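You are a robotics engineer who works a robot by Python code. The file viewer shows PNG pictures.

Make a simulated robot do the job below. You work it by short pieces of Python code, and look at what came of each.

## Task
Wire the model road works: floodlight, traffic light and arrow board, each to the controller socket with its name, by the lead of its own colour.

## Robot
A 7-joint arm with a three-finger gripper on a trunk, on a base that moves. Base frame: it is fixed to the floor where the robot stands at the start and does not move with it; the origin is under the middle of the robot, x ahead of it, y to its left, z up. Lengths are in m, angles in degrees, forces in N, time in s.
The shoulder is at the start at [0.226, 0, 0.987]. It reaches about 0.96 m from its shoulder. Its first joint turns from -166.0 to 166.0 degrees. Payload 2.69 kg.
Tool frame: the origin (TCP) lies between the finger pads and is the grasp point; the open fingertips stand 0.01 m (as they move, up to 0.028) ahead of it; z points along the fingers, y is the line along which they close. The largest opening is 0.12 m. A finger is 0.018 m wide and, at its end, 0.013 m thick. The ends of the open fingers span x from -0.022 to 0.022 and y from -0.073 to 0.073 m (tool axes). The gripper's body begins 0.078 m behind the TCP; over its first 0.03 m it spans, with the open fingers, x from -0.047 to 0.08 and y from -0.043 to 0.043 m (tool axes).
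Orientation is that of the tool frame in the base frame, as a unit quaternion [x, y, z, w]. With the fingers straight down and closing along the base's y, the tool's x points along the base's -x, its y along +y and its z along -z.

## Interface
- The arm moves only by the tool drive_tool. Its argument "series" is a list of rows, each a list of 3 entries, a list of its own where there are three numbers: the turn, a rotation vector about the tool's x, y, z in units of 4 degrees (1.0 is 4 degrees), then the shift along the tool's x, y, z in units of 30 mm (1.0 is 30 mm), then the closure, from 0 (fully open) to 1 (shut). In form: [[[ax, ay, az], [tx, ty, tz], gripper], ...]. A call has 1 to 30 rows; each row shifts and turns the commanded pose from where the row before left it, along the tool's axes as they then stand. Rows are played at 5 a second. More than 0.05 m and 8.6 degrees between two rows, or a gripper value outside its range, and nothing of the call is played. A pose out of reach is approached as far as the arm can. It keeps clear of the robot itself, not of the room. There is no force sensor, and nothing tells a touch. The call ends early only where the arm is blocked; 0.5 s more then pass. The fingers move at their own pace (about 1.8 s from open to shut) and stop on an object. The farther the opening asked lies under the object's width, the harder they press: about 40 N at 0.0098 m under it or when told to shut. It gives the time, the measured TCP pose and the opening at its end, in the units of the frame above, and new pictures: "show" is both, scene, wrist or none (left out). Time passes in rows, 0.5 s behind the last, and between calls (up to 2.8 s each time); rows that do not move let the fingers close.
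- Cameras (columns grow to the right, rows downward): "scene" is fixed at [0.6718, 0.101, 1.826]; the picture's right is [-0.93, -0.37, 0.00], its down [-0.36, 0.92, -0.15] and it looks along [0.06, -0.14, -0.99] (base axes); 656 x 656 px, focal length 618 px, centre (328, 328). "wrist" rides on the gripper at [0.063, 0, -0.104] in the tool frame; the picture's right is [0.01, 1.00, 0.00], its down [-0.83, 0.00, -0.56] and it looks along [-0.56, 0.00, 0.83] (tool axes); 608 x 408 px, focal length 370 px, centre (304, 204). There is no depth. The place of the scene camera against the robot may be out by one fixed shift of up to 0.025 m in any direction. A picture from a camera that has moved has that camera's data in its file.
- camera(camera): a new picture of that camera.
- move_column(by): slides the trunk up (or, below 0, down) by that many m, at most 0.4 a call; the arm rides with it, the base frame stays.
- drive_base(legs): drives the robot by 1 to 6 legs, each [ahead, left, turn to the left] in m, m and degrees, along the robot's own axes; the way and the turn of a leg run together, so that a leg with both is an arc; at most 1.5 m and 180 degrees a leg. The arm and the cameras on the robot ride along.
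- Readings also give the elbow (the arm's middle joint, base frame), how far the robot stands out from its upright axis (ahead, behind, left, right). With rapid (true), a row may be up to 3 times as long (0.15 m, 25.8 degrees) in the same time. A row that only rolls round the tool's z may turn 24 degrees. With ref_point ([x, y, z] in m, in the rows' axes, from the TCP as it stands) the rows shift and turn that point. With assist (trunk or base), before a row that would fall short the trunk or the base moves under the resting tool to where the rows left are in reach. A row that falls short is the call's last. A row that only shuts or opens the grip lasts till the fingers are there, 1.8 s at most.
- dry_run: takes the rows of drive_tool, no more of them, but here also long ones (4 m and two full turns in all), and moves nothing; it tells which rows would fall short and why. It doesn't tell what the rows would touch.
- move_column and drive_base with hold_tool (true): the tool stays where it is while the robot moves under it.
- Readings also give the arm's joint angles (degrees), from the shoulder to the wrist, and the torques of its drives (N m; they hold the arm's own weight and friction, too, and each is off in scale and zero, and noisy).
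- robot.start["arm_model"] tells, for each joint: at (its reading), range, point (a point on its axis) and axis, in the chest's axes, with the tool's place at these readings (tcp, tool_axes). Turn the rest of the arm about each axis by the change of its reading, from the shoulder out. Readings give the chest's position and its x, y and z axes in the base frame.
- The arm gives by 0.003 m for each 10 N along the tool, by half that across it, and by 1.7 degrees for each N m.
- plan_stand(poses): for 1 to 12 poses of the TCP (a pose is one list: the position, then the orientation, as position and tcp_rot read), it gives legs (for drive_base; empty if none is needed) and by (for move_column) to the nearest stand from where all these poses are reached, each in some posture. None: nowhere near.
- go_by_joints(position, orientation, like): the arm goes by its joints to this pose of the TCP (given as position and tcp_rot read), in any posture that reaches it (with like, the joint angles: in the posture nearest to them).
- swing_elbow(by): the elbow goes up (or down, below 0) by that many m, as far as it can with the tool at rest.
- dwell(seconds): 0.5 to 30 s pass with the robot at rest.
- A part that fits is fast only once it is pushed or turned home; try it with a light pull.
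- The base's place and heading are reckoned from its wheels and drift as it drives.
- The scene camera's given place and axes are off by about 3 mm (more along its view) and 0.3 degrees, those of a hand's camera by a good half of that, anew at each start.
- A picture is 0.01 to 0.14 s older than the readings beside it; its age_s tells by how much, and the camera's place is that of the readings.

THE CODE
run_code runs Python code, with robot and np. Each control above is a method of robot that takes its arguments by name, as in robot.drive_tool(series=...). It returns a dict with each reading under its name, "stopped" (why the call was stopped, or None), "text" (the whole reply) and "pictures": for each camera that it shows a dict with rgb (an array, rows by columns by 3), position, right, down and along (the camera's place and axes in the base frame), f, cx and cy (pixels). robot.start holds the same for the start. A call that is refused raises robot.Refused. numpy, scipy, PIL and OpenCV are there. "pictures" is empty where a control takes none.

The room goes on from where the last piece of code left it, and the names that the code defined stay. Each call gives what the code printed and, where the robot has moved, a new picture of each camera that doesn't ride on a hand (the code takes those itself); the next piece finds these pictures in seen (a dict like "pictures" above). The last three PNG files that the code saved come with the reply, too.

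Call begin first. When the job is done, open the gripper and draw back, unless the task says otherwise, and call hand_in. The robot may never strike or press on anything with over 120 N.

Request:
begin()

```text
The code runs in /workdir/runs/start0.
time_s: 0.0
position: [0.5023, 0.3291, 1.0125]
tcp_rot: [0.0, 1.0, 0.0, 0.0]
gripper_width: 0.1199
joint angles: [-105.7, 108.7, 64.3, 102.8, -115.3, -109.2, -5.8]
joint torques: [-0.03, 14.21, -9.15, -3.06, 0.05, -0.07, -0.03]
elbow: [0.1632, 0.3321, 1.1164]
trunk travel left (down, up): [-0.564, 0.049]
robot x, y, heading: [-0.001, 0.0013, 0.2]
stands out: [0.549, 0.306, 0.412, 0.306]
chest position: [0.1262, 0.0011, 0.9871]
chest axes: [[1.0, 0.0, 0.0], [0.0, 1.0, 0.0], [0.0, 0.0, 1.0]]
at 0 s; pictures: scene
```

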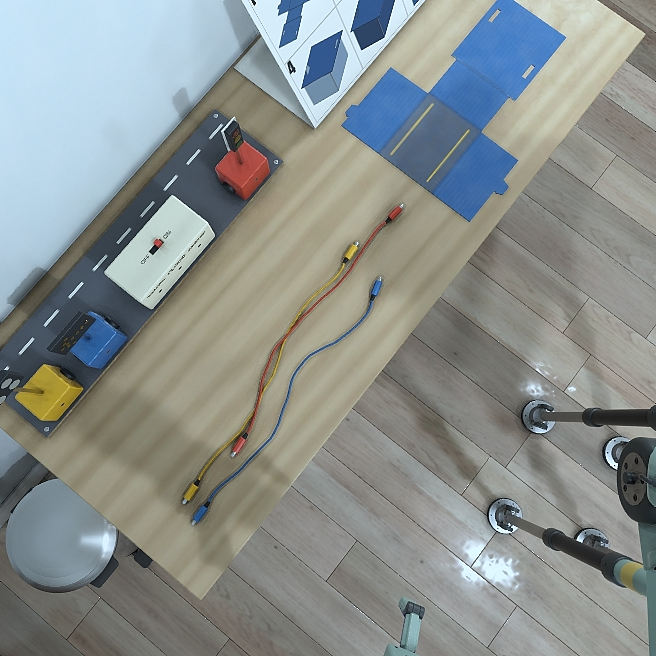

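```python
import json
from PIL import Image
s=robot.start
for k,v in s.items():
    if k!='pictures': print(k, v)
p=s['pictures']['scene']
print({k:v for k,v in p.items() if k!='rgb'})
im=Image.fromarray(p['rgb'])
im.crop((0,90,330,450)).resize((1320,1440),Image.LANCZOS).save('a.png')
im.crop((150,180,450,550)).resize((1200,1480),Image.LANCZOS).save('b.png')
r=robot.camera(camera='wrist')
print(r.keys())
Image.fromarray(r['pictures']['wrist']['rgb']).save('c.png')
```

```text
stopped None
text time_s: 0.0
position: [0.5023, 0.3291, 1.0125]
tcp_rot: [0.0, 1.0, 0.0, 0.0]
gripper_width: 0.1199
joint angles: [-105.7, 108.7, 64.3, 102.8, -115.3, -109.2, -5.8]
joint torques: [-0.03, 14.21, -9.15, -3.06, 0.05, -0.07, -0.03]
elbow: [0.1632, 0.3321, 1.1164]
trunk travel left (down, up): [-0.564, 0.049]
robot x, y, heading: [-0.001, 0.0013, 0.2]
stands out: [0.549, 0.306, 0.412, 0.306]
chest position: [0.1262, 0.0011, 0.9871]
chest axes: [[1.0, 0.0, 0.0], [0.0, 1.0, 0.0], [0.0, 0.0, 1.0]]
time_s 0.0
position [0.5023, 0.3291, 1.0125]
tcp_rot [0.0, 1.0, 0.0, 0.0]
gripper_width 0.1199
joint angles [-105.7, 108.7, 64.3, 102.8, -115.3, -109.2, -5.8]
joint torques [-0.03, 14.21, -9.15, -3.06, 0.05, -0.07, -0.03]
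elbow [0.1632, 0.3321, 1.1164]
trunk travel left (down, up) [-0.564, 0.049]
robot x, y, heading [-0.001, 0.0013, 0.2]
stands out [0.549, 0.306, 0.412, 0.306]
chest position [0.1262, 0.0011, 0.9871]
chest axes [[1.0, 0.0, 0.0], [0.0, 1.0, 0.0], [0.0, 0.0, 1.0]]
arm_model {'at': [-105.66, 108.67, 64.33, 102.81, -115.27, -109.18, -5.82], 'range': [[-164.0, 164.0], [-66.0, 124.0], [-147.0, 147.0], [2.0, 147.0], [-164.0, 164.0], [-115.0, 115.0], [-172.0, 172.0]], 'point': [[0.1, 0.0, 0.1], [0.1, 0.0, 0.0], [0.0724, 0.0985, 0.0346], [0.0399, 0.3323, 0.1297], [0.1464, 0.3535, 0.1819], [0.3764, 0.3302, 0.2625], [0.3764, 0.3302, 0.1925]], 'axis': [[0.0, 0.0, -1.0], [0.9629, 0.2699, 0.0], [-0.2557, 0.9122, 0.3201], [0.3393, 0.3947, -0.8538], [0.9394, -0.0954, 0.3292], [-0.101, -0.9949, -0.0001], [0.0008, 0.0, -1.0]], 'slides': [False, False, False, False, False, False, False], 'tcp': [0.3766, 0.3302, 0.0271], 'tool_axes': [[-1.0, -0.0004, -0.0008], [-0.0004, 1.0, 0.0], [0.0008, 0.0, -1.0]]}
{'position': array([0.6718, 0.101 , 1.826 ]), 'right': array([-0.9295, -0.3687,  0.    ]), 'down': array([-0.3643,  0.9185, -0.1535]), 'along': array([ 0.0566, -0.1427, -0.9882]), 'f': 617.5, 'cx': 328.0, 'cy': 328.0, 'age_s': 0.1}
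dict_keys(['stopped', 'text', 'taken', 'pictures'])
at 0 s; pictures: a.png, b.png, c.png
```

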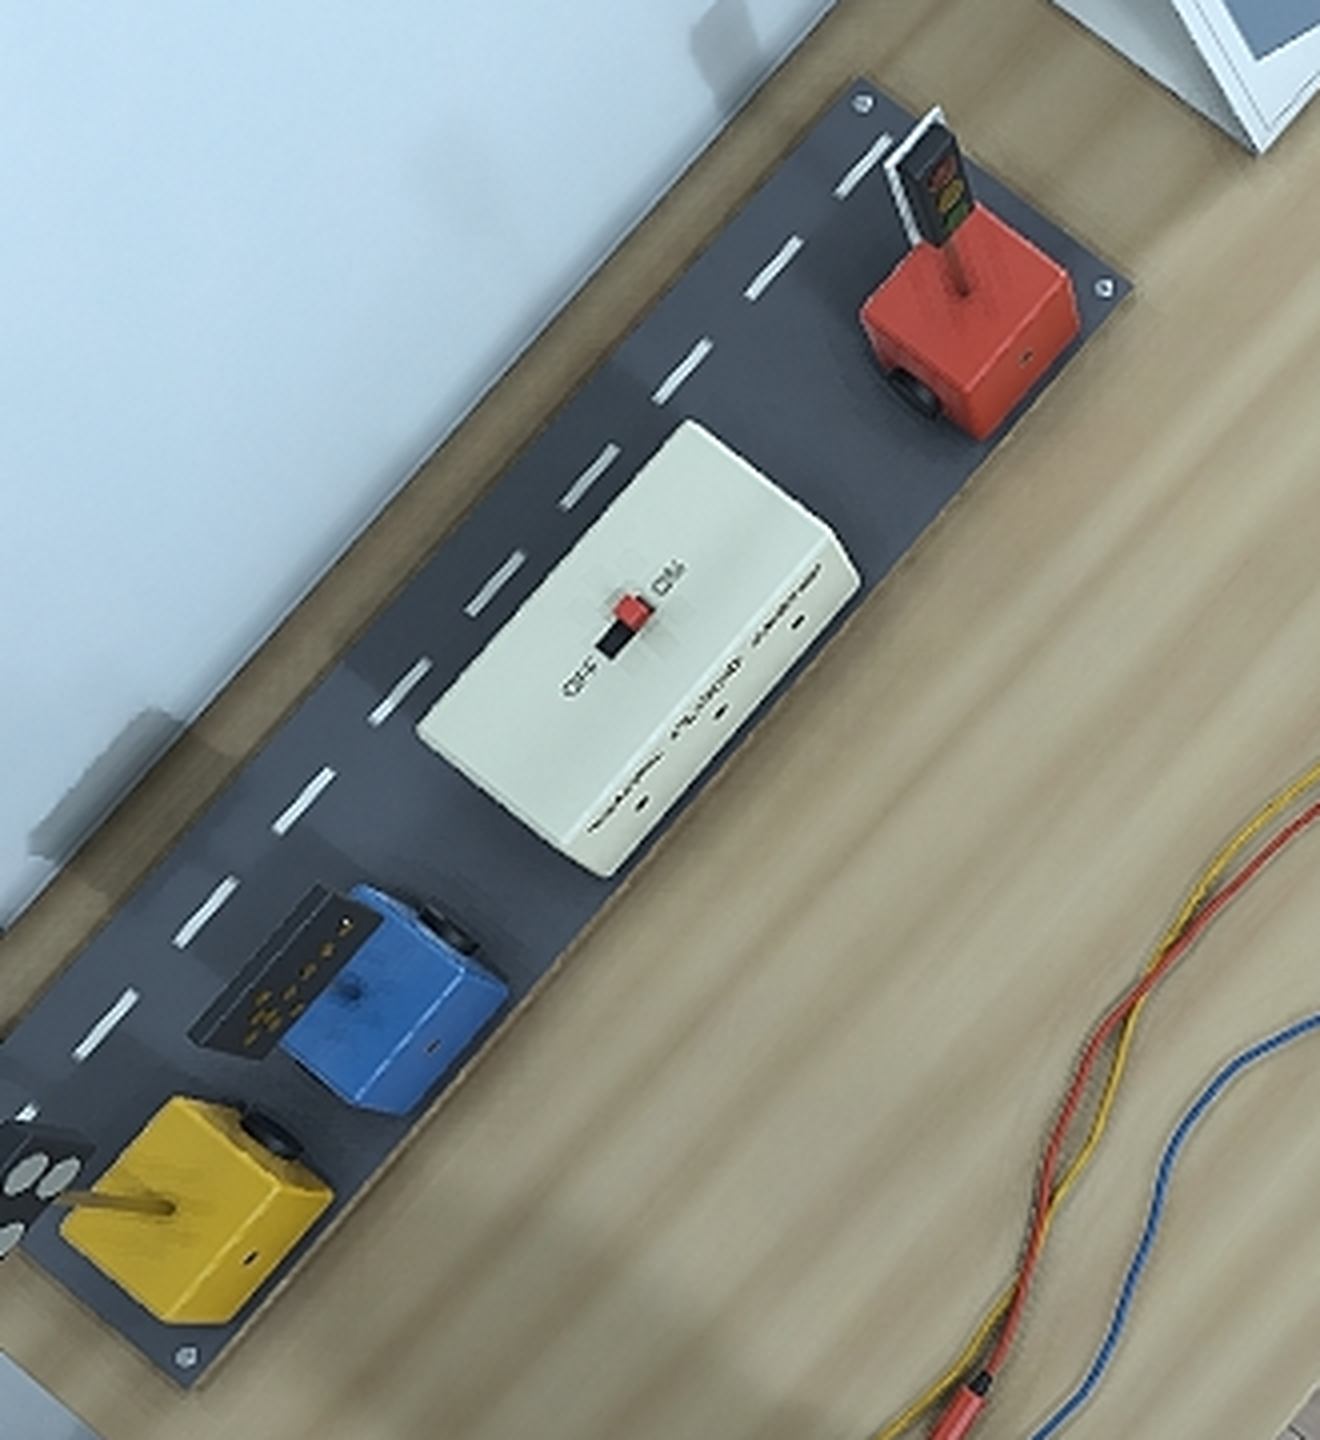

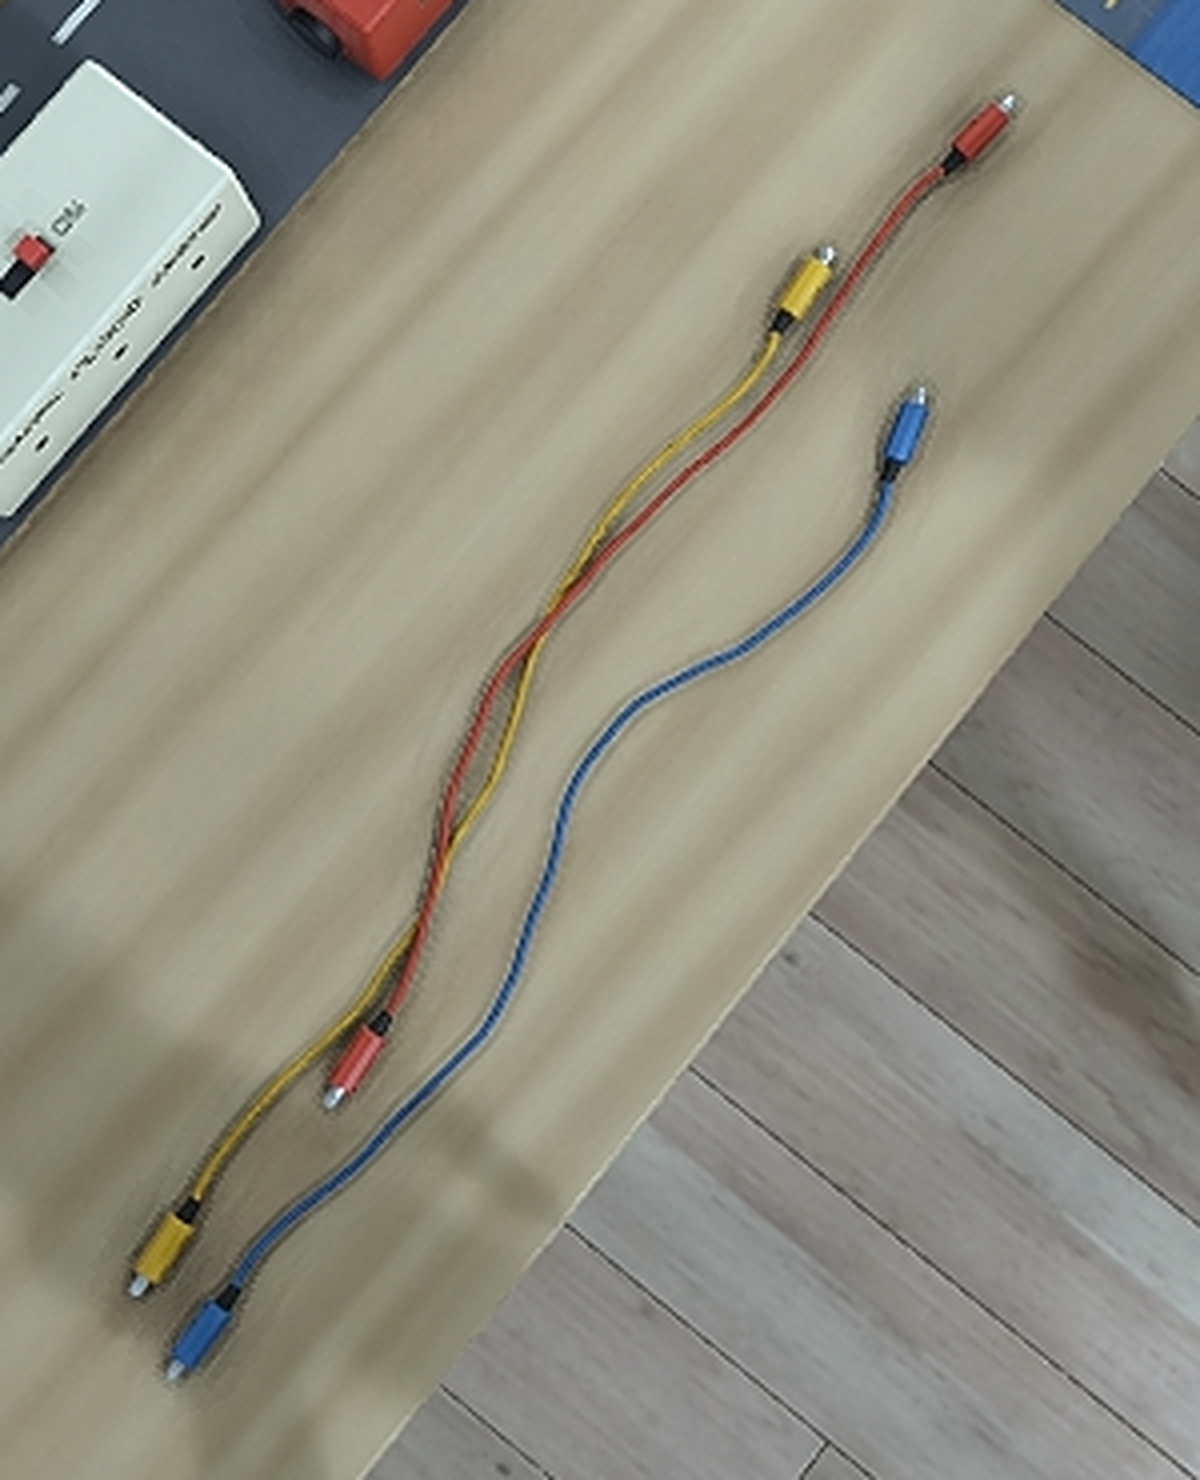

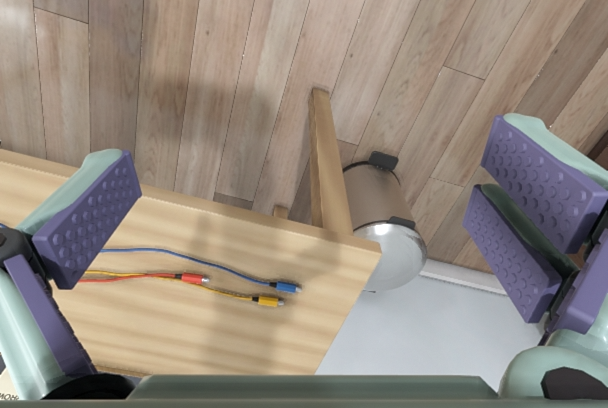

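```python
from scipy.spatial.transform import Rotation as Rot
import cv2
def ray(p,u,v):
    d=np.array(p['along'])+np.array(p['right'])*(u-p['cx'])/p['f']+np.array(p['down'])*(v-p['cy'])/p['f']
    return np.array(p['position']),d/np.linalg.norm(d)
def onz(p,u,v,z):
    o,d=ray(p,u,v); return o+d*(z-o[2])/d[2]
def proj(p,X):
    d=np.array(X)-np.array(p['position']); z=d@np.array(p['along'])
    return np.array([p['cx']+p['f']*(d@np.array(p['right']))/z,p['cy']+p['f']*(d@np.array(p['down']))/z])
def tri(obs):
    A=np.zeros((3,3));b=np.zeros(3)
    for p,u,v in obs:
        o,d=ray(p,u,v);M=np.eye(3)-np.outer(d,d);A+=M;b+=M@o
    X=np.linalg.solve(A,b)
    return X,[np.round(proj(p,X)-[u,v],1) for p,u,v in obs]
np.set_printoptions(precision=4,suppress=True,linewidth=160)
S0=s['pictures']['scene'];W0=r['pictures']['wrist']
print({k:v for k,v in W0.items() if k!='rgb'})
print(tri([(S0,200.5,514),(W0,285,287.5)]))
print(tri([(S0,190.5,492),(W0,267,301)]))
print(tri([(S0,239,445),(W0,193,278.5)]))
print(tri([(S0,203,599),(W0,381,244)]))
```

```text
{'position': array([0.4389, 0.3297, 1.1192]), 'right': array([-0.0044,  1.    ,  0.0004]), 'down': array([0.8318, 0.0034, 0.5551]), 'along': array([ 0.5551,  0.0028, -0.8318]), 'f': 369.8, 'cx': 304.0, 'cy': 204.0, 'age_s': 0.024}
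(array([0.8122, 0.3108, 0.7669]), [array([ 2.2, -2.7]), array([3.7, 1.5])])
(array([0.842 , 0.2848, 0.7643]), [array([ 2.3, -2.7]), array([3.7, 1.5])])
(array([0.797 , 0.1863, 0.765 ]), [array([ 1.5, -1.2]), array([2.2, 1.1])])
(array([0.7588, 0.4401, 0.7381]), [array([ 1.7, -3.5]), array([4.4, 1.1])])
at 0 s; pictures: none, as the robot has not moved
```

```python
for n,(u,v,z) in dict(tabA=(203,599,.75),tabB=(645,33,.75),tabC=(0,431,.75),wall1=(0,323,.75),wall2=(210,90,.75),b1=(47,437,.755),b2=(283,162,.755),b3=(215,109,.755),
 sy=(62.7,404.3,.785),sb=(108.2,351.5,.785),c1=(160.6,290.8,.785),c2=(180,268,.785),c3=(199.3,245.6,.785),sr=(256.5,179,.785),
 yA=(190.5,492,.76),yB=(351,251.5,.76),bA=(200.5,514,.76),bB=(376.5,288,.76),rA=(239,445,.76),rB=(396,212.5,.76),box1=(343,125,.75),box2=(470,221,.75),sign=(315,128,.75)).items():
    print(n,onz(S0,u,v,z))
```

```text
tabA [0.7583 0.4425 0.75  ]
tabB [ 0.3818 -0.8055  0.75  ]
tabC [1.1914 0.32   0.75  ]
wall1 [1.275  0.1508 0.75  ]
wall2 [ 1.1057 -0.3927  0.75  ]
b1 [1.1099 0.2985 0.755 ]
b2 [ 0.9232 -0.3093  0.755 ]
b3 [ 1.08   -0.3589  0.755 ]
sy [1.0965 0.2345 0.785 ]
sb [1.063  0.1256 0.785 ]
c1 [ 1.0233 -0.0033  0.785 ]
c2 [ 1.0085 -0.0526  0.785 ]
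c3 [ 0.9934 -0.1017  0.785 ]
sr [ 0.9477 -0.251   0.785 ]
yA [0.8446 0.2909 0.76  ]
yB [ 0.7456 -0.1962  0.76  ]
bA [0.8148 0.3175 0.76  ]
bB [ 0.6796 -0.1509  0.76  ]
rA [0.7992 0.1895 0.76  ]
rB [ 0.6967 -0.2935  0.76  ]
box1 [ 0.8483 -0.4195  0.75  ]
box2 [ 0.5666 -0.3316  0.75  ]
sign [ 0.8944 -0.3948  0.75  ]
at 0 s; pictures: none, as the robot has not moved
```

```python
r=robot.drive_base(legs=[[0,0,-17.2],[0.16,0.26,0]])
print(r['text'])
```

```text
time_s: 3.4
position: [0.8048, 0.3558, 1.0134]
tcp_rot: [0.154, 0.988, 0.0, 0.0]
gripper_width: 0.1199
joint angles: [-105.6, 108.7, 64.4, 102.8, -115.3, -109.2, -5.8]
joint torques: [-0.22, 14.51, -9.2, -2.79, -0.04, -0.1, 0.03]
elbow: [0.4855, 0.4597, 1.1166]
trunk travel left (down, up): [-0.564, 0.049]
robot x, y, heading: [0.2229, 0.1931, -17.8]
stands out: [0.55, 0.306, 0.413, 0.306]
chest position: [0.3461, 0.157, 0.9863]
chest axes: [[0.9524, -0.305, -0.0004], [0.305, 0.9524, -0.001], [0.0007, 0.0008, 1.0]]
at 3 s; pictures: scene
```

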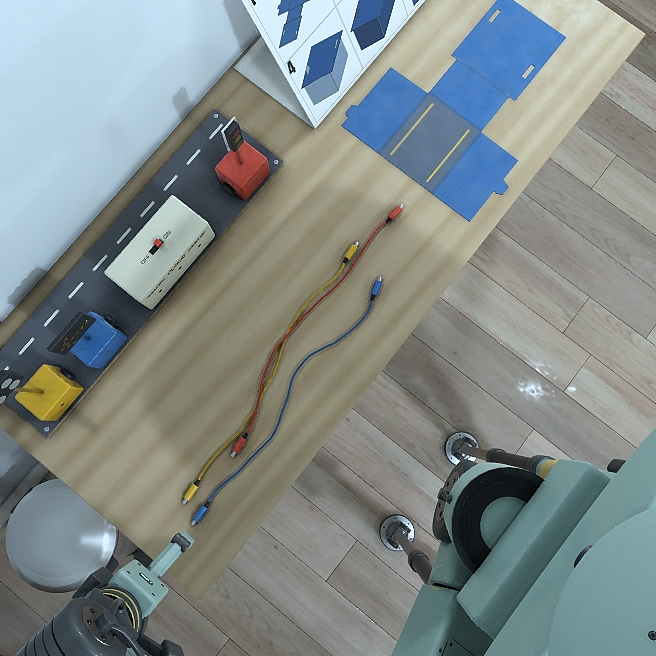

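```python
H=np.radians(-17.2)
RT=np.array([[np.cos(H),-np.sin(H),0],[np.sin(H),np.cos(H),0],[0,0,1]])  # table->base
def T2B(p): return RT@np.array(p,float)
def B2T(p): return RT.T@np.array(p,float)
def ori(yaw=0,tilt=0,roll=0):
    # in table frame; yaw = heading of tool -x ; tilt = fingers lean toward that heading ; roll about heading axis
    R0=np.array([[-1,0,0],[0,1,0],[0,0,-1.]])
    return Rot.from_euler('z',yaw,degrees=True).as_matrix()@Rot.from_euler('x',roll,degrees=True).as_matrix()@R0@Rot.from_euler('y',-tilt,degrees=True).as_matrix()
st={}
def upd(r):
    st['p']=B2T(r['position']); st['R']=RT.T@Rot.from_quat(r['tcp_rot']).as_matrix(); st['r']=r
upd(r); st['g']=0.0
def rows_to(p0,R0,p1,R1,g,step=0.03,astep=6,ease=True):
    rv=Rot.from_matrix(R0.T@R1).as_rotvec()
    n=max(1,int(np.ceil(np.linalg.norm(p1-p0)/step-1e-9)),int(np.ceil(np.degrees(np.linalg.norm(rv))/astep-1e-9)))
    rows=[];R=R0.copy()
    for i in range(n):
        d=R.T@((p1-p0)/n)
        rows.append([list(map(float,np.degrees(rv)/n/4)),list(map(float,d/0.03)),float(g)])
        R=R@Rot.from_rotvec(rv/n).as_matrix()
    return rows
def brief():
    r=st['r'];R=st['R']
    yaw=np.degrees(np.arctan2(-R[0,1],R[1,1]))
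    print('t',r['time_s'],'p',st['p'],'yaw %.1f'%yaw,'z',R[:,2],'w',r['gripper_width'],'q',r['joint angles'],'stop',r['stopped'])
def play(rows,show='none',**k):
    for i in range(0,len(rows),30):
        r=robot.drive_tool(series=rows[i:i+30],show=show if i+30>=len(rows) else 'none',**k); upd(r)
        if r['stopped']: print('STOPPED',r['stopped']); print(r['text']); st['cp']=None; return r
    return r
st['cp']=None
def cmd():
    if st['cp'] is None: st['cp']=st['p'].copy(); st['cR']=st['R'].copy()
    return st['cp'],st['cR']
def go(p=None,R=None,g=None,step=0.03,astep=6,hold=0,quiet=False,dry=False):
    p0,R0=cmd()
    p=p0.copy() if p is None else np.array(p,float); R=R0.copy() if R is None else R
    g=st['g'] if g is None else g
    rows=rows_to(p0,R0,p,R,g,step,astep)+[[[0,0,0],[0,0,0],float(g)]]*hold
    if dry: print(robot.dry_run(series=rows[:30])['text']); return
    st['cp']=p; st['cR']=R; st['g']=g
    r=play(rows)
    if not quiet: brief()
    return r
def toT(p):
    q=dict(p)
    for k in ('position','right','down','along'): q[k]=B2T(p[k])
    return q
shots={}
def snap(name=None,cam='wrist',scale=2,save=True):
    p=toT(robot.camera(camera=cam)['pictures'][cam]); p['tp']=st['p'].copy(); p['tR']=st['R'].copy()
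    if name:
        shots[name]=p
        if save: Image.fromarray(p['rgb']).resize((p['rgb'].shape[1]*scale,p['rgb'].shape[0]*scale),Image.LANCZOS).save(name+'.png')
    return p
brief()
go([0.78,0.30,0.95],ori(0,20),dry=True)
```

```text
t 3.4 p [0.6636 0.5779 1.0134] yaw -0.5 z [ 0.  0. -1.] w 0.1199 q [-105.6, 108.7, 64.4, 102.8, -115.3, -109.2, -5.8] stop None
every row is in reach
at 3 s; pictures: scene
```

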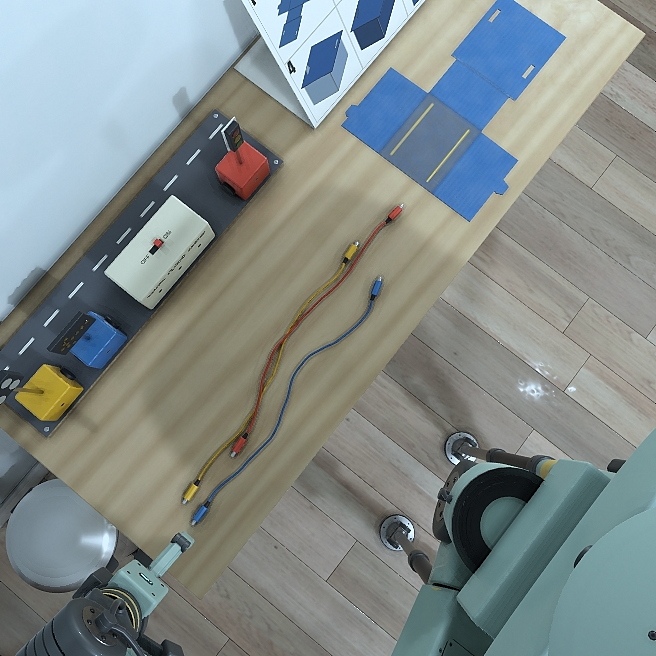

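```python
go([0.78,0.30,0.95],ori(0,20))
p=snap('v1'); print({k:v for k,v in p.items() if k!='rgb'})
print(st['r']['text'])
```

```text
t 6.7 p [0.7829 0.3    0.9542] yaw 0.1 z [ 0.3395 -0.004  -0.9406] w 0.1199 q [-80.3, 108.1, 64.6, 129.1, -104.0, -85.3, -55.2] stop None
{'position': array([0.6869, 0.2995, 1.0314]), 'right': array([-0.0037,  0.9999, -0.0086]), 'down': array([0.5923, 0.0091, 0.8057]), 'along': array([ 0.8057, -0.0022, -0.5923]), 'f': 369.8, 'cx': 304.0, 'cy': 204.0, 'age_s': 0.017, 'tp': array([0.7829, 0.3   , 0.9542]), 'tR': array([[-0.9406, -0.0018,  0.3395],
       [-0.0033,  1.    , -0.004 ],
       [-0.3394, -0.0049, -0.9406]])}
time_s: 6.7
position: [0.8366, 0.0551, 0.9542]
tcp_rot: [0.146, 0.974, -0.028, 0.17]
gripper_width: 0.1199
joint angles: [-80.3, 108.1, 64.6, 129.1, -104.0, -85.3, -55.2]
joint torques: [-0.22, 10.72, -8.3, -4.38, 0.48, 0.18, 0.02]
elbow: [0.6232, 0.409, 1.1117]
joints allow a turn about the tool's z of: [230.0, -50.0]
trunk travel left (down, up): [-0.564, 0.049]
robot x, y, heading: [0.2223, 0.1928, -17.8]
stands out: [0.647, 0.306, 0.4, 0.306]
chest position: [0.3454, 0.1551, 0.9888]
chest axes: [[0.9523, -0.3051, 0.0], [0.3051, 0.9523, 0.0], [0.0, 0.0, 1.0]]
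at 7 s; pictures: scene, v1.png
```

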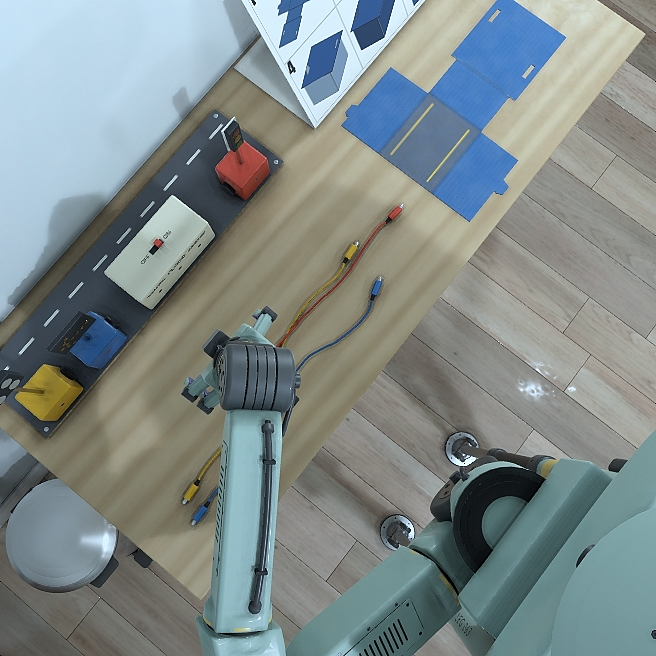

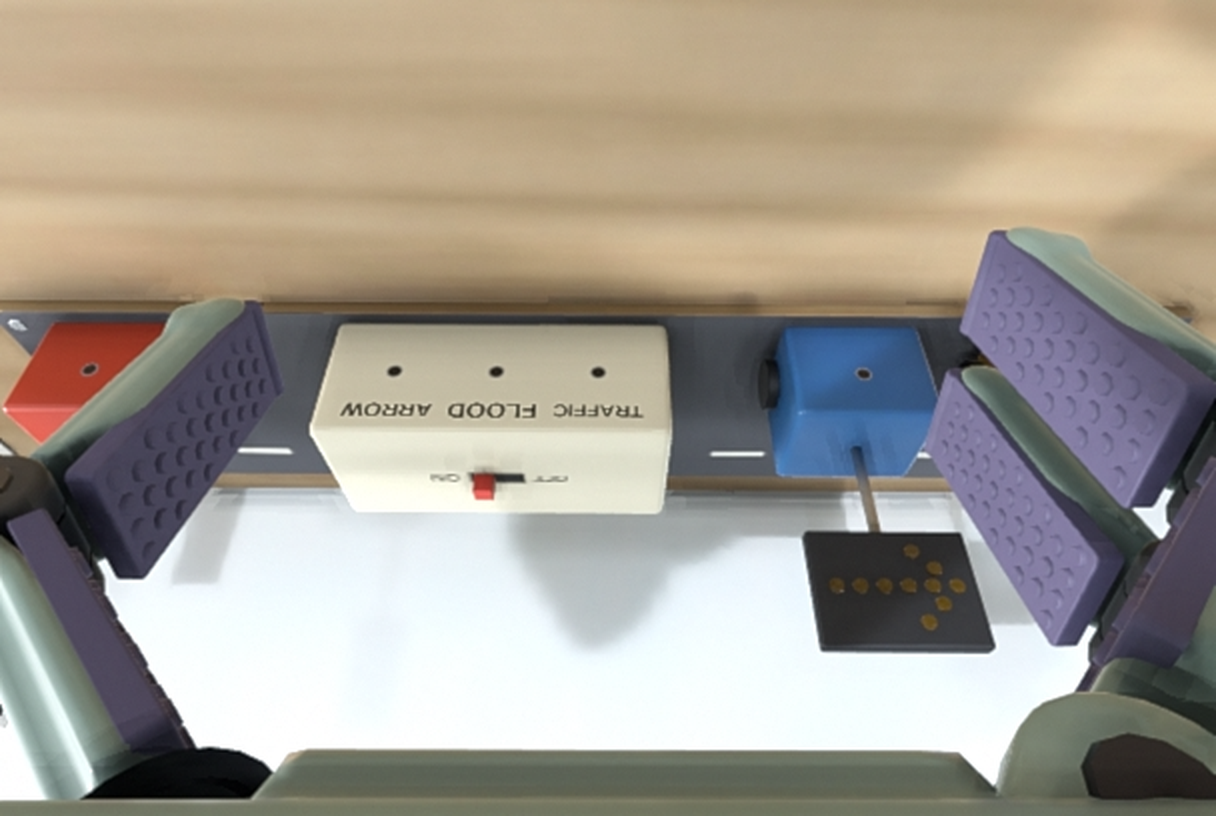

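```python
def rows_to(p0,R0,p1,R1,g,step=0.03,astep=6):
    rv=Rot.from_matrix(R0.T@R1).as_rotvec()
    n=max(1,int(np.ceil(np.linalg.norm(p1-p0)/step-1e-9)),int(np.ceil(np.degrees(np.linalg.norm(rv))/astep-1e-9)))
    rows=[];R=R0.copy()
    for i in range(n):
        R=R@Rot.from_rotvec(rv/n).as_matrix()
        d=R.T@((p1-p0)/n)
        rows.append([list(map(float,np.degrees(rv)/n/4)),list(map(float,d/0.03)),float(g)])
    return rows
st['cp']=None
go([0.88,0.245,0.85],ori(0,15),hold=2)
snap('v2')
go([0.88,0.485,0.85],ori(0,15),hold=2)
snap('v3')
go([0.88,0.06,0.85],ori(0,15),hold=2)
snap('v4');
```

```text
t 8.5 p [0.8776 0.2438 0.8502] yaw 0.1 z [ 0.2621  0.0036 -0.965 ] w 0.1199 q [-59.4, 104.8, 85.2, 116.0, -92.3, -79.8, -58.9] stop None
t 10.5 p [0.8779 0.4844 0.8512] yaw -0.1 z [ 0.2646 -0.0003 -0.9644] w 0.1199 q [-81.8, 100.0, 84.3, 103.6, -95.0, -79.0, -23.5] stop None
t 14.1 p [0.8793 0.0619 0.8478] yaw 0.2 z [ 0.2641  0.0042 -0.9645] w 0.1199 q [-32.2, 107.0, 89.4, 107.9, -91.4, -82.0, -77.4] stop None
at 14 s; pictures: scene, v2.png, v3.png, v4.png
```

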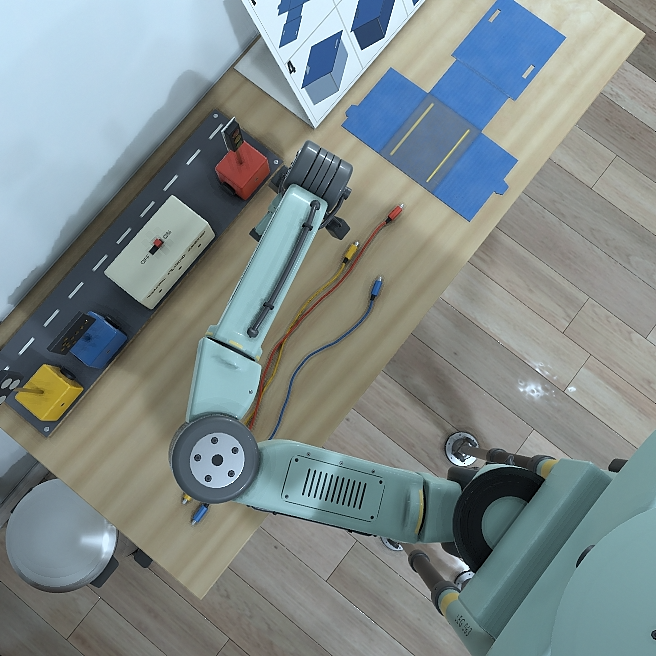

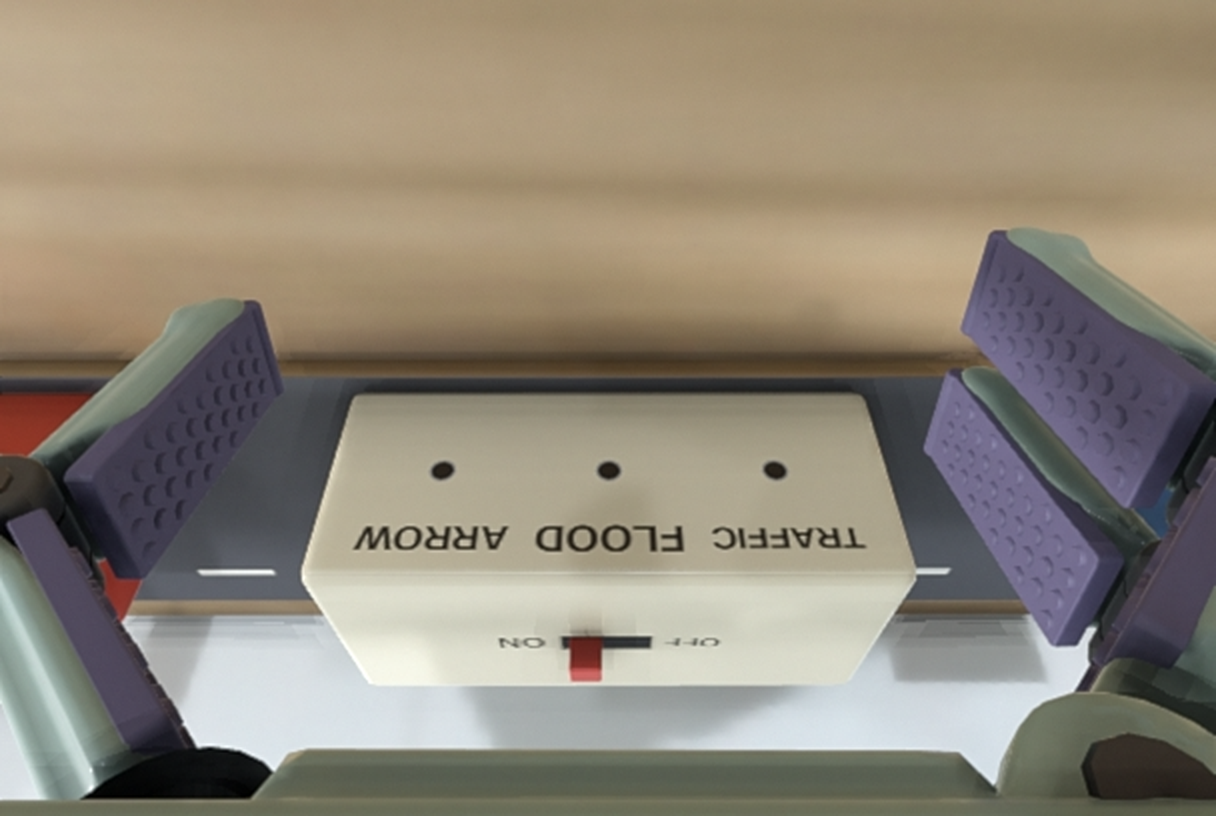

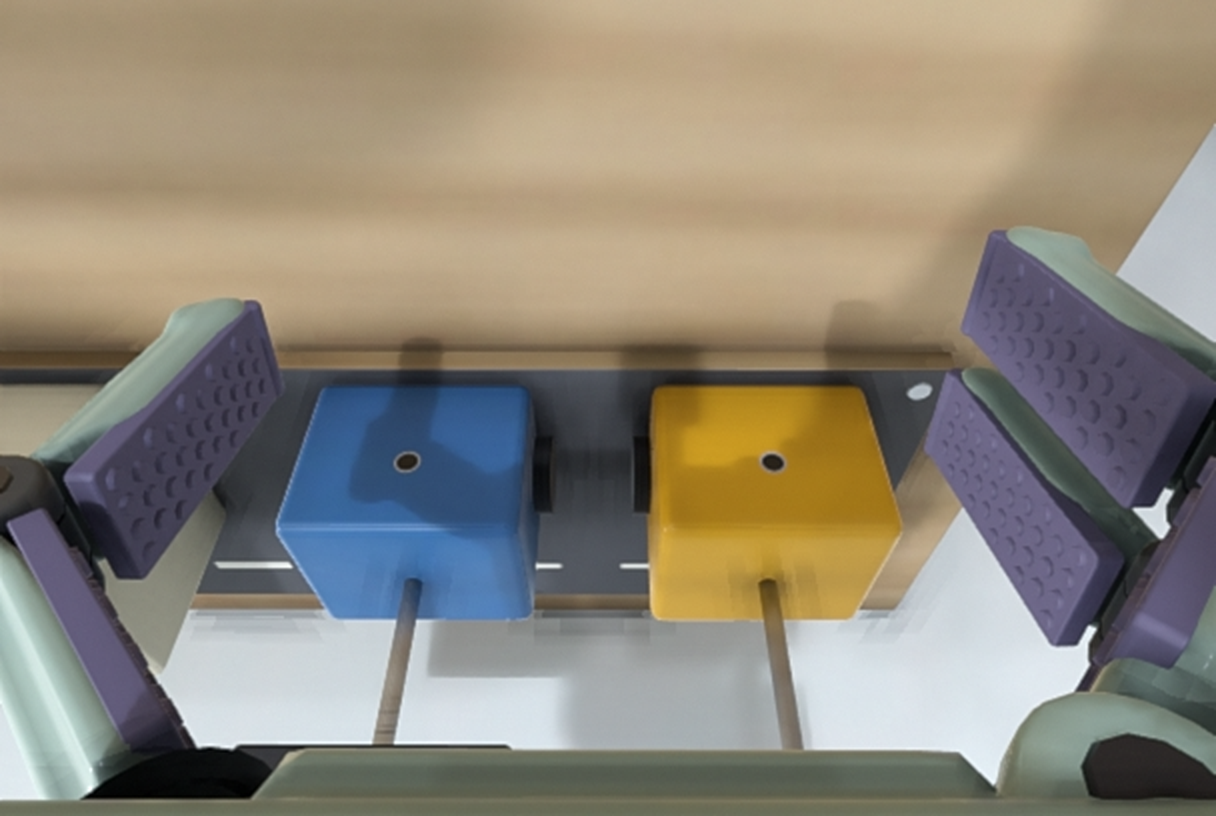

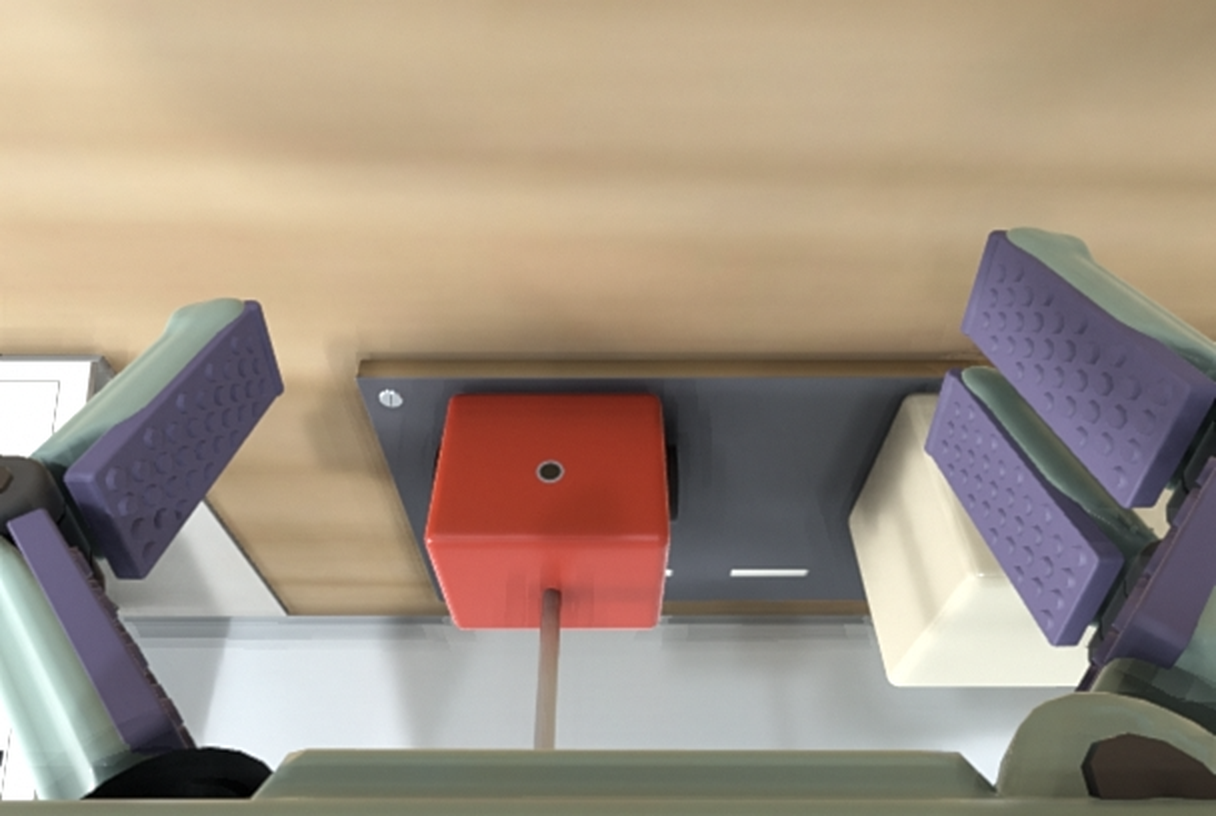

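```python
def blob(p,u,v,rad=9,show=False):
    # dark socket centre, subpixel
    im=p['rgb'].astype(float); u0,v0=int(round(u)),int(round(v))
    if u0<rad or v0<rad or u0+rad>=im.shape[1] or v0+rad>=im.shape[0]: return None
    w=im[v0-rad:v0+rad+1,u0-rad:u0+rad+1].max(2)
    w=cv2.resize(w,None,fx=8,fy=8,interpolation=cv2.INTER_CUBIC)
    lo=np.percentile(w,2); hi=np.median(np.r_[w[0],w[-1],w[:,0],w[:,-1]])
    m=(w<lo+0.4*(hi-lo)).astype(np.uint8)
    n,lab,stt,cen=cv2.connectedComponentsWithStats(m)
    best=None
    for i in range(1,n):
        x,y,ww,hh,a=stt[i]
        if x==0 or y==0 or x+ww==m.shape[1] or y+hh==m.shape[0] or a<200: continue
        if best is None or a>stt[best][4]: best=i
    if best is None: return None
    c=cen[best]
    return np.array([u0-rad+(c[0]+.5)/8,v0-rad+(c[1]+.5)/8,stt[best][2]/8,stt[best][3]/8])  # continuous coords (pixel i spans i..i+1)
g0={'cT':[('v1',598,372),('v2',775,470)],'cF':[('v1',496,371),('v2',609,470)],'cA':[('v1',394,371),('v2',442,470)],'dB':[('v1',863,373),('v3',407,461)],'dR':[('v1',89,369),('v4',550,471)]}
SK={}
for k,l in g0.items():
    obs=[]
    for n,u,v in l:
        b=blob(shots[n],u/2,v/2); print(k,n,b); obs.append((shots[n],b[0],b[1]))
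    SK[k],e=tri(obs); print(k,SK[k],e)
def onF(p,u,v,F):
    o,d=ray(p,u,v); return o+d*(F-o[0])/d[0]
b=blob(shots['v3'],773/2,461/2); SK['dY']=onF(shots['v3'],b[0],b[1],SK['dB'][0]); print(SK['dY'])
print('mast',tri([(shots['v1'],857/2,449/2),(shots['v3'],413/2,581/2)]))
print('ctrl top',tri([(shots['v1'],311/2,430/2),(shots['v2'],304/2,573/2)]))
for uv in [(805,533),(821,650),(994,650)]: print(onF(shots['v1'],uv[0]/2,uv[1]/2,1.01))
```

```text
cT v1 [299.1618 186.2349   6.375    4.625 ]
cT v2 [387.5786 235.3032  10.875    8.625 ]
cT [0.9659 0.294  0.8047] [array([ 0.1, -0.3]), array([-0.1,  0.4])]
cF v1 [248.2358 185.932    6.25     4.625 ]
cF v2 [304.4994 235.3608  10.75     8.5   ]
cF [0.9646 0.2448 0.8058] [array([ 0.1, -0.3]), array([-0.2,  0.5])]
cA v1 [197.3037 185.6146   6.375    4.5   ]
cA v2 [221.3455 235.3623  10.875    8.5   ]
cA [0.9619 0.1967 0.808 ] [array([ 0.3, -0.4]), array([-0.5,  0.7])]
dB v1 [431.8963 187.055    5.5      3.875 ]
dB v3 [203.6288 231.0167   9.875    7.25  ]
dB [0.9692 0.4242 0.8014] [array([-0. , -0.4]), array([0. , 0.6])]
dR v1 [ 44.8428 184.724    6.125    4.375 ]
dR v4 [275.0942 235.8084  10.125    7.75  ]
dR [0.9683 0.0446 0.803 ] [array([ 0.1, -0.8]), array([-0.1,  1.4])]
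[0.9692 0.5354 0.8008]
mast (array([0.999 , 0.4244, 0.8256]), [array([-0.1, -0.5]), array([0.1, 0.8])])
ctrl top (array([0.9804, 0.1568, 0.8304]), [array([ 0.8, -0.1]), array([-1.4,  0.1])])
[1.01   0.3944 0.8677]
[1.01   0.393  0.9243]
[1.01   0.4688 0.9235]
at 14 s; pictures: none, as the robot has not moved
```

```python
st['cp']=None
cal=['v1','v2','v3','v4']
poses=[([0.92,0.045,0.83],0,0),([0.91,0.09,0.85],-30,5),([0.90,0.14,0.84],0,25),([0.92,0.20,0.83],0,0),([0.90,0.20,0.84],30,10),([0.92,0.295,0.83],0,0),([0.90,0.30,0.84],-35,10),([0.86,0.25,0.84],0,35),([0.90,0.25,0.90],0,-10),([0.92,0.425,0.83],0,0),([0.90,0.44,0.84],30,10),([0.92,0.535,0.83],0,0),([0.90,0.53,0.84],-35,10),([0.86,0.48,0.84],0,35)]
for i,(p,y,t) in enumerate(poses):
    r=go(p,ori(y,t),hold=2,quiet=True)
    print(i,st['p']-p,np.degrees(Rot.from_matrix(st['R']@ori(y,t).T).as_rotvec()),r['joint angles'],r['chest position'])
    if r['stopped']: break
    snap('k%d'%i,save=False); cal.append('k%d'%i)
def sheet(names,fn,cols=3,sc=1):
    ims=[shots[n]['rgb'] for n in names]
    while len(ims)%cols: ims.append(ims[0]*0)
    Image.fromarray(np.vstack([np.hstack(ims[i:i+cols]) for i in range(0,len(ims),cols)])).save(fn)
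sheet(cal[4:],'a.png')
```

```text
0 [-0.0026 -0.0019  0.0028] [ 0.0962  0.1305 -0.2923] [-22.3, 102.0, 91.5, 84.7, -102.1, -89.8, -62.4] [0.345, 0.1548, 0.9883]
1 [-0.0033 -0.0026  0.0039] [ 0.2235  0.3097 -0.4905] [-32.3, 102.0, 86.2, 94.9, -99.7, -88.7, -33.3] [0.3443, 0.156, 0.9885]
2 [ 0.0002 -0.0015  0.006 ] [-0.0276 -0.1246 -0.1288] [-45.4, 105.0, 88.0, 116.6, -80.1, -77.7, -75.0] [0.3443, 0.156, 0.9885]
3 [ 0.0008 -0.0019  0.007 ] [-0.0686  0.4534 -0.2923] [-42.4, 101.9, 89.2, 92.8, -102.3, -90.4, -50.9] [0.3441, 0.1551, 0.989]
4 [0.0039 0.0009 0.0078] [-0.2386 -0.1524 -0.3731] [-46.0, 107.2, 89.5, 104.3, -96.8, -85.9, -88.6] [0.3442, 0.1559, 0.9861]
5 [-0.005   0.002   0.0088] [-0.1133 -0.0171 -0.2923] [-53.7, 101.3, 87.9, 94.3, -101.5, -91.2, -41.3] [0.3441, 0.1555, 0.9867]
6 [-0.0038 -0.0003  0.0095] [-0.0531  0.0331 -0.2155] [-62.5, 97.6, 82.1, 105.1, -97.9, -85.7, -9.0] [0.3442, 0.1555, 0.9872]
7 [-0.0091  0.0009  0.012 ] [ 0.1456  0.0233 -0.4932] [-69.9, 98.3, 83.0, 135.5, -68.0, -75.7, -70.6] [0.346, 0.1554, 0.9879]
8 [-0.0142  0.0021  0.0154] [-0.0306 -0.025  -0.3421] [-47.0, 105.2, 82.1, 88.4, -112.3, -105.1, -45.2] [0.3445, 0.1562, 0.986]
9 [-0.0176  0.      0.0136] [ 0.      0.     -0.6321] [-65.3, 97.7, 84.5, 90.8, -97.8, -95.3, -26.3] [0.3453, 0.1549, 0.9885]
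10 [-0.0137  0.0039  0.0137] [ 0.0296  0.0894 -0.3422] [-73.0, 101.1, 84.2, 101.9, -93.5, -88.4, -59.7] [0.3439, 0.1554, 0.9839]
11 [-0.0227  0.0058  0.0153] [-0.2781  0.3057 -0.4056] [-70.1, 97.1, 84.9, 79.3, -96.3, -96.5, -10.1] [0.3442, 0.1552, 0.9883]
12 [-0.02    0.0056  0.0161] [ 0.2167  0.0863 -0.6103] [-78.3, 93.8, 79.4, 88.4, -97.6, -91.7, 23.9] [0.3447, 0.1549, 0.9882]
13 [-0.0259  0.0065  0.0181] [-0.1047 -0.0146 -0.4533] [-98.4, 86.1, 77.1, 124.0, -78.6, -71.2, -26.6] [0.345, 0.1552, 0.9833]
at 39 s; pictures: scene
```

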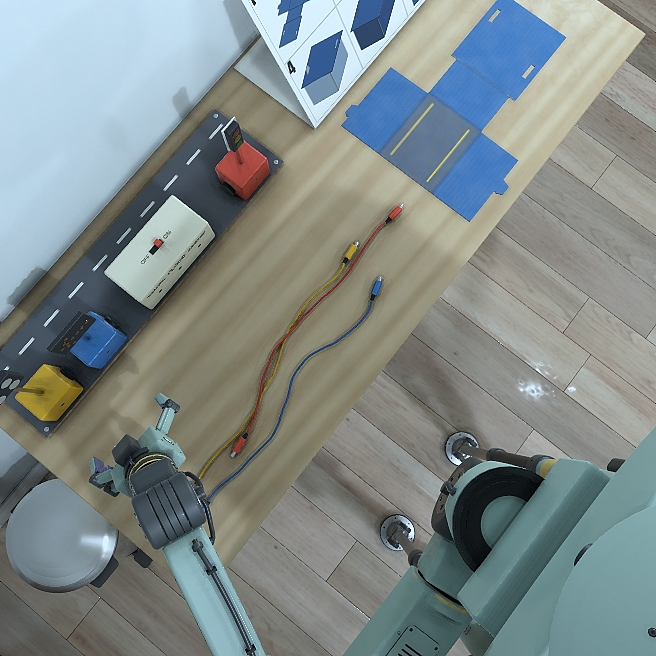

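```python
def simrows(p,R,rows,a):
    p=p.copy();R=R.copy()
    for t,d,g in rows:
        rv=np.radians(np.array(t)*4)
        p+=R@Rot.from_rotvec(rv*a).as_matrix()@(np.array(d)*.03); R=R@Rot.from_rotvec(rv).as_matrix()
    return p,R
for a in (0,.5,1):
    print('a',a)
    p0,R0=shots['v4']['tp'],shots['v4']['tR']; p,R=p0,R0
    for i,(pp,y,t) in enumerate(poses):
        rows=rows_to(p0,R0,np.array(pp),ori(y,t),0); p,R=simrows(p,R,rows,a); p0,R0=np.array(pp),ori(y,t)
        print(i,(shots['k%d'%i]['tp']-p)*1000)
import os;print(os.listdir('.'))
```

```text
a 0
0 [-4.0563 -1.9494 -0.868 ]
1 [-1.1487 -1.5205 -0.1051]
2 [-1.4641 -1.2983  0.7662]
3 [-1.6792 -1.6447 -0.015 ]
4 [ 1.0868 -0.7132  0.2284]
5 [ 0.2435 -1.1007  0.0448]
6 [ 1.5915 -1.4991  0.229 ]
7 [-0.2017 -3.4374  1.3265]
8 [ 0.7853 -2.2606  1.0947]
9 [-0.8617 -4.317  -0.2284]
10 [ 1.3614 -2.1816 -0.5525]
11 [ 0.4725 -1.7458 -0.1361]
12 [ 2.3922 -0.2158  0.2347]
13 [ 0.1509 -2.3975  0.8322]
a 0.5
0 [-3.3788 -1.9229  0.982 ]
1 [-2.2546 -2.0864  1.9193]
2 [-0.6396 -1.4868  3.3794]
3 [-0.4764 -1.8332  3.4975]
4 [ 2.4966 -0.003   4.0161]
5 [-2.4023  0.2516  4.397 ]
6 [-1.0869 -1.0609  4.8377]
7 [-4.6437 -1.4027  6.6668]
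8 [-6.738  -0.2259  8.1764]
9 [-9.2622 -2.2823  6.6202]
10 [-6.1821  0.7088  6.5006]
11 [-11.1265   1.7868   7.4815]
12 [-8.806   2.4312  8.0629]
13 [-12.8108   1.8461   9.392 ]
a 1
0 [-2.6196 -1.8955  2.8   ]
1 [-3.304  -2.5728  3.9   ]
2 [ 0.2056 -1.5084  6.    ]
3 [ 0.7859 -1.8548  7.    ]
4 [3.9228 0.881  7.8   ]
5 [-4.9915  1.9557  8.8   ]
6 [-3.7516 -0.2676  9.5   ]
7 [-9.1492  0.9252 12.    ]
8 [-14.2358   2.102   15.4   ]
9 [-17.6341   0.0456  13.6   ]
10 [-13.738   3.928  13.7  ]
11 [-22.6978   5.8261  15.3   ]
12 [-20.0179   5.5693  16.1   ]
13 [-25.8636   6.5188  18.1   ]
['now.json', '.link', '.new', 'a.png', '.mark', 'v1.png', 'c.png', 'v2.png', '.shown', 'v3.png', 'printed.txt', 'pics', 'v4.png', 'b.png']
at 39 s; pictures: none, as the robot has not moved
```

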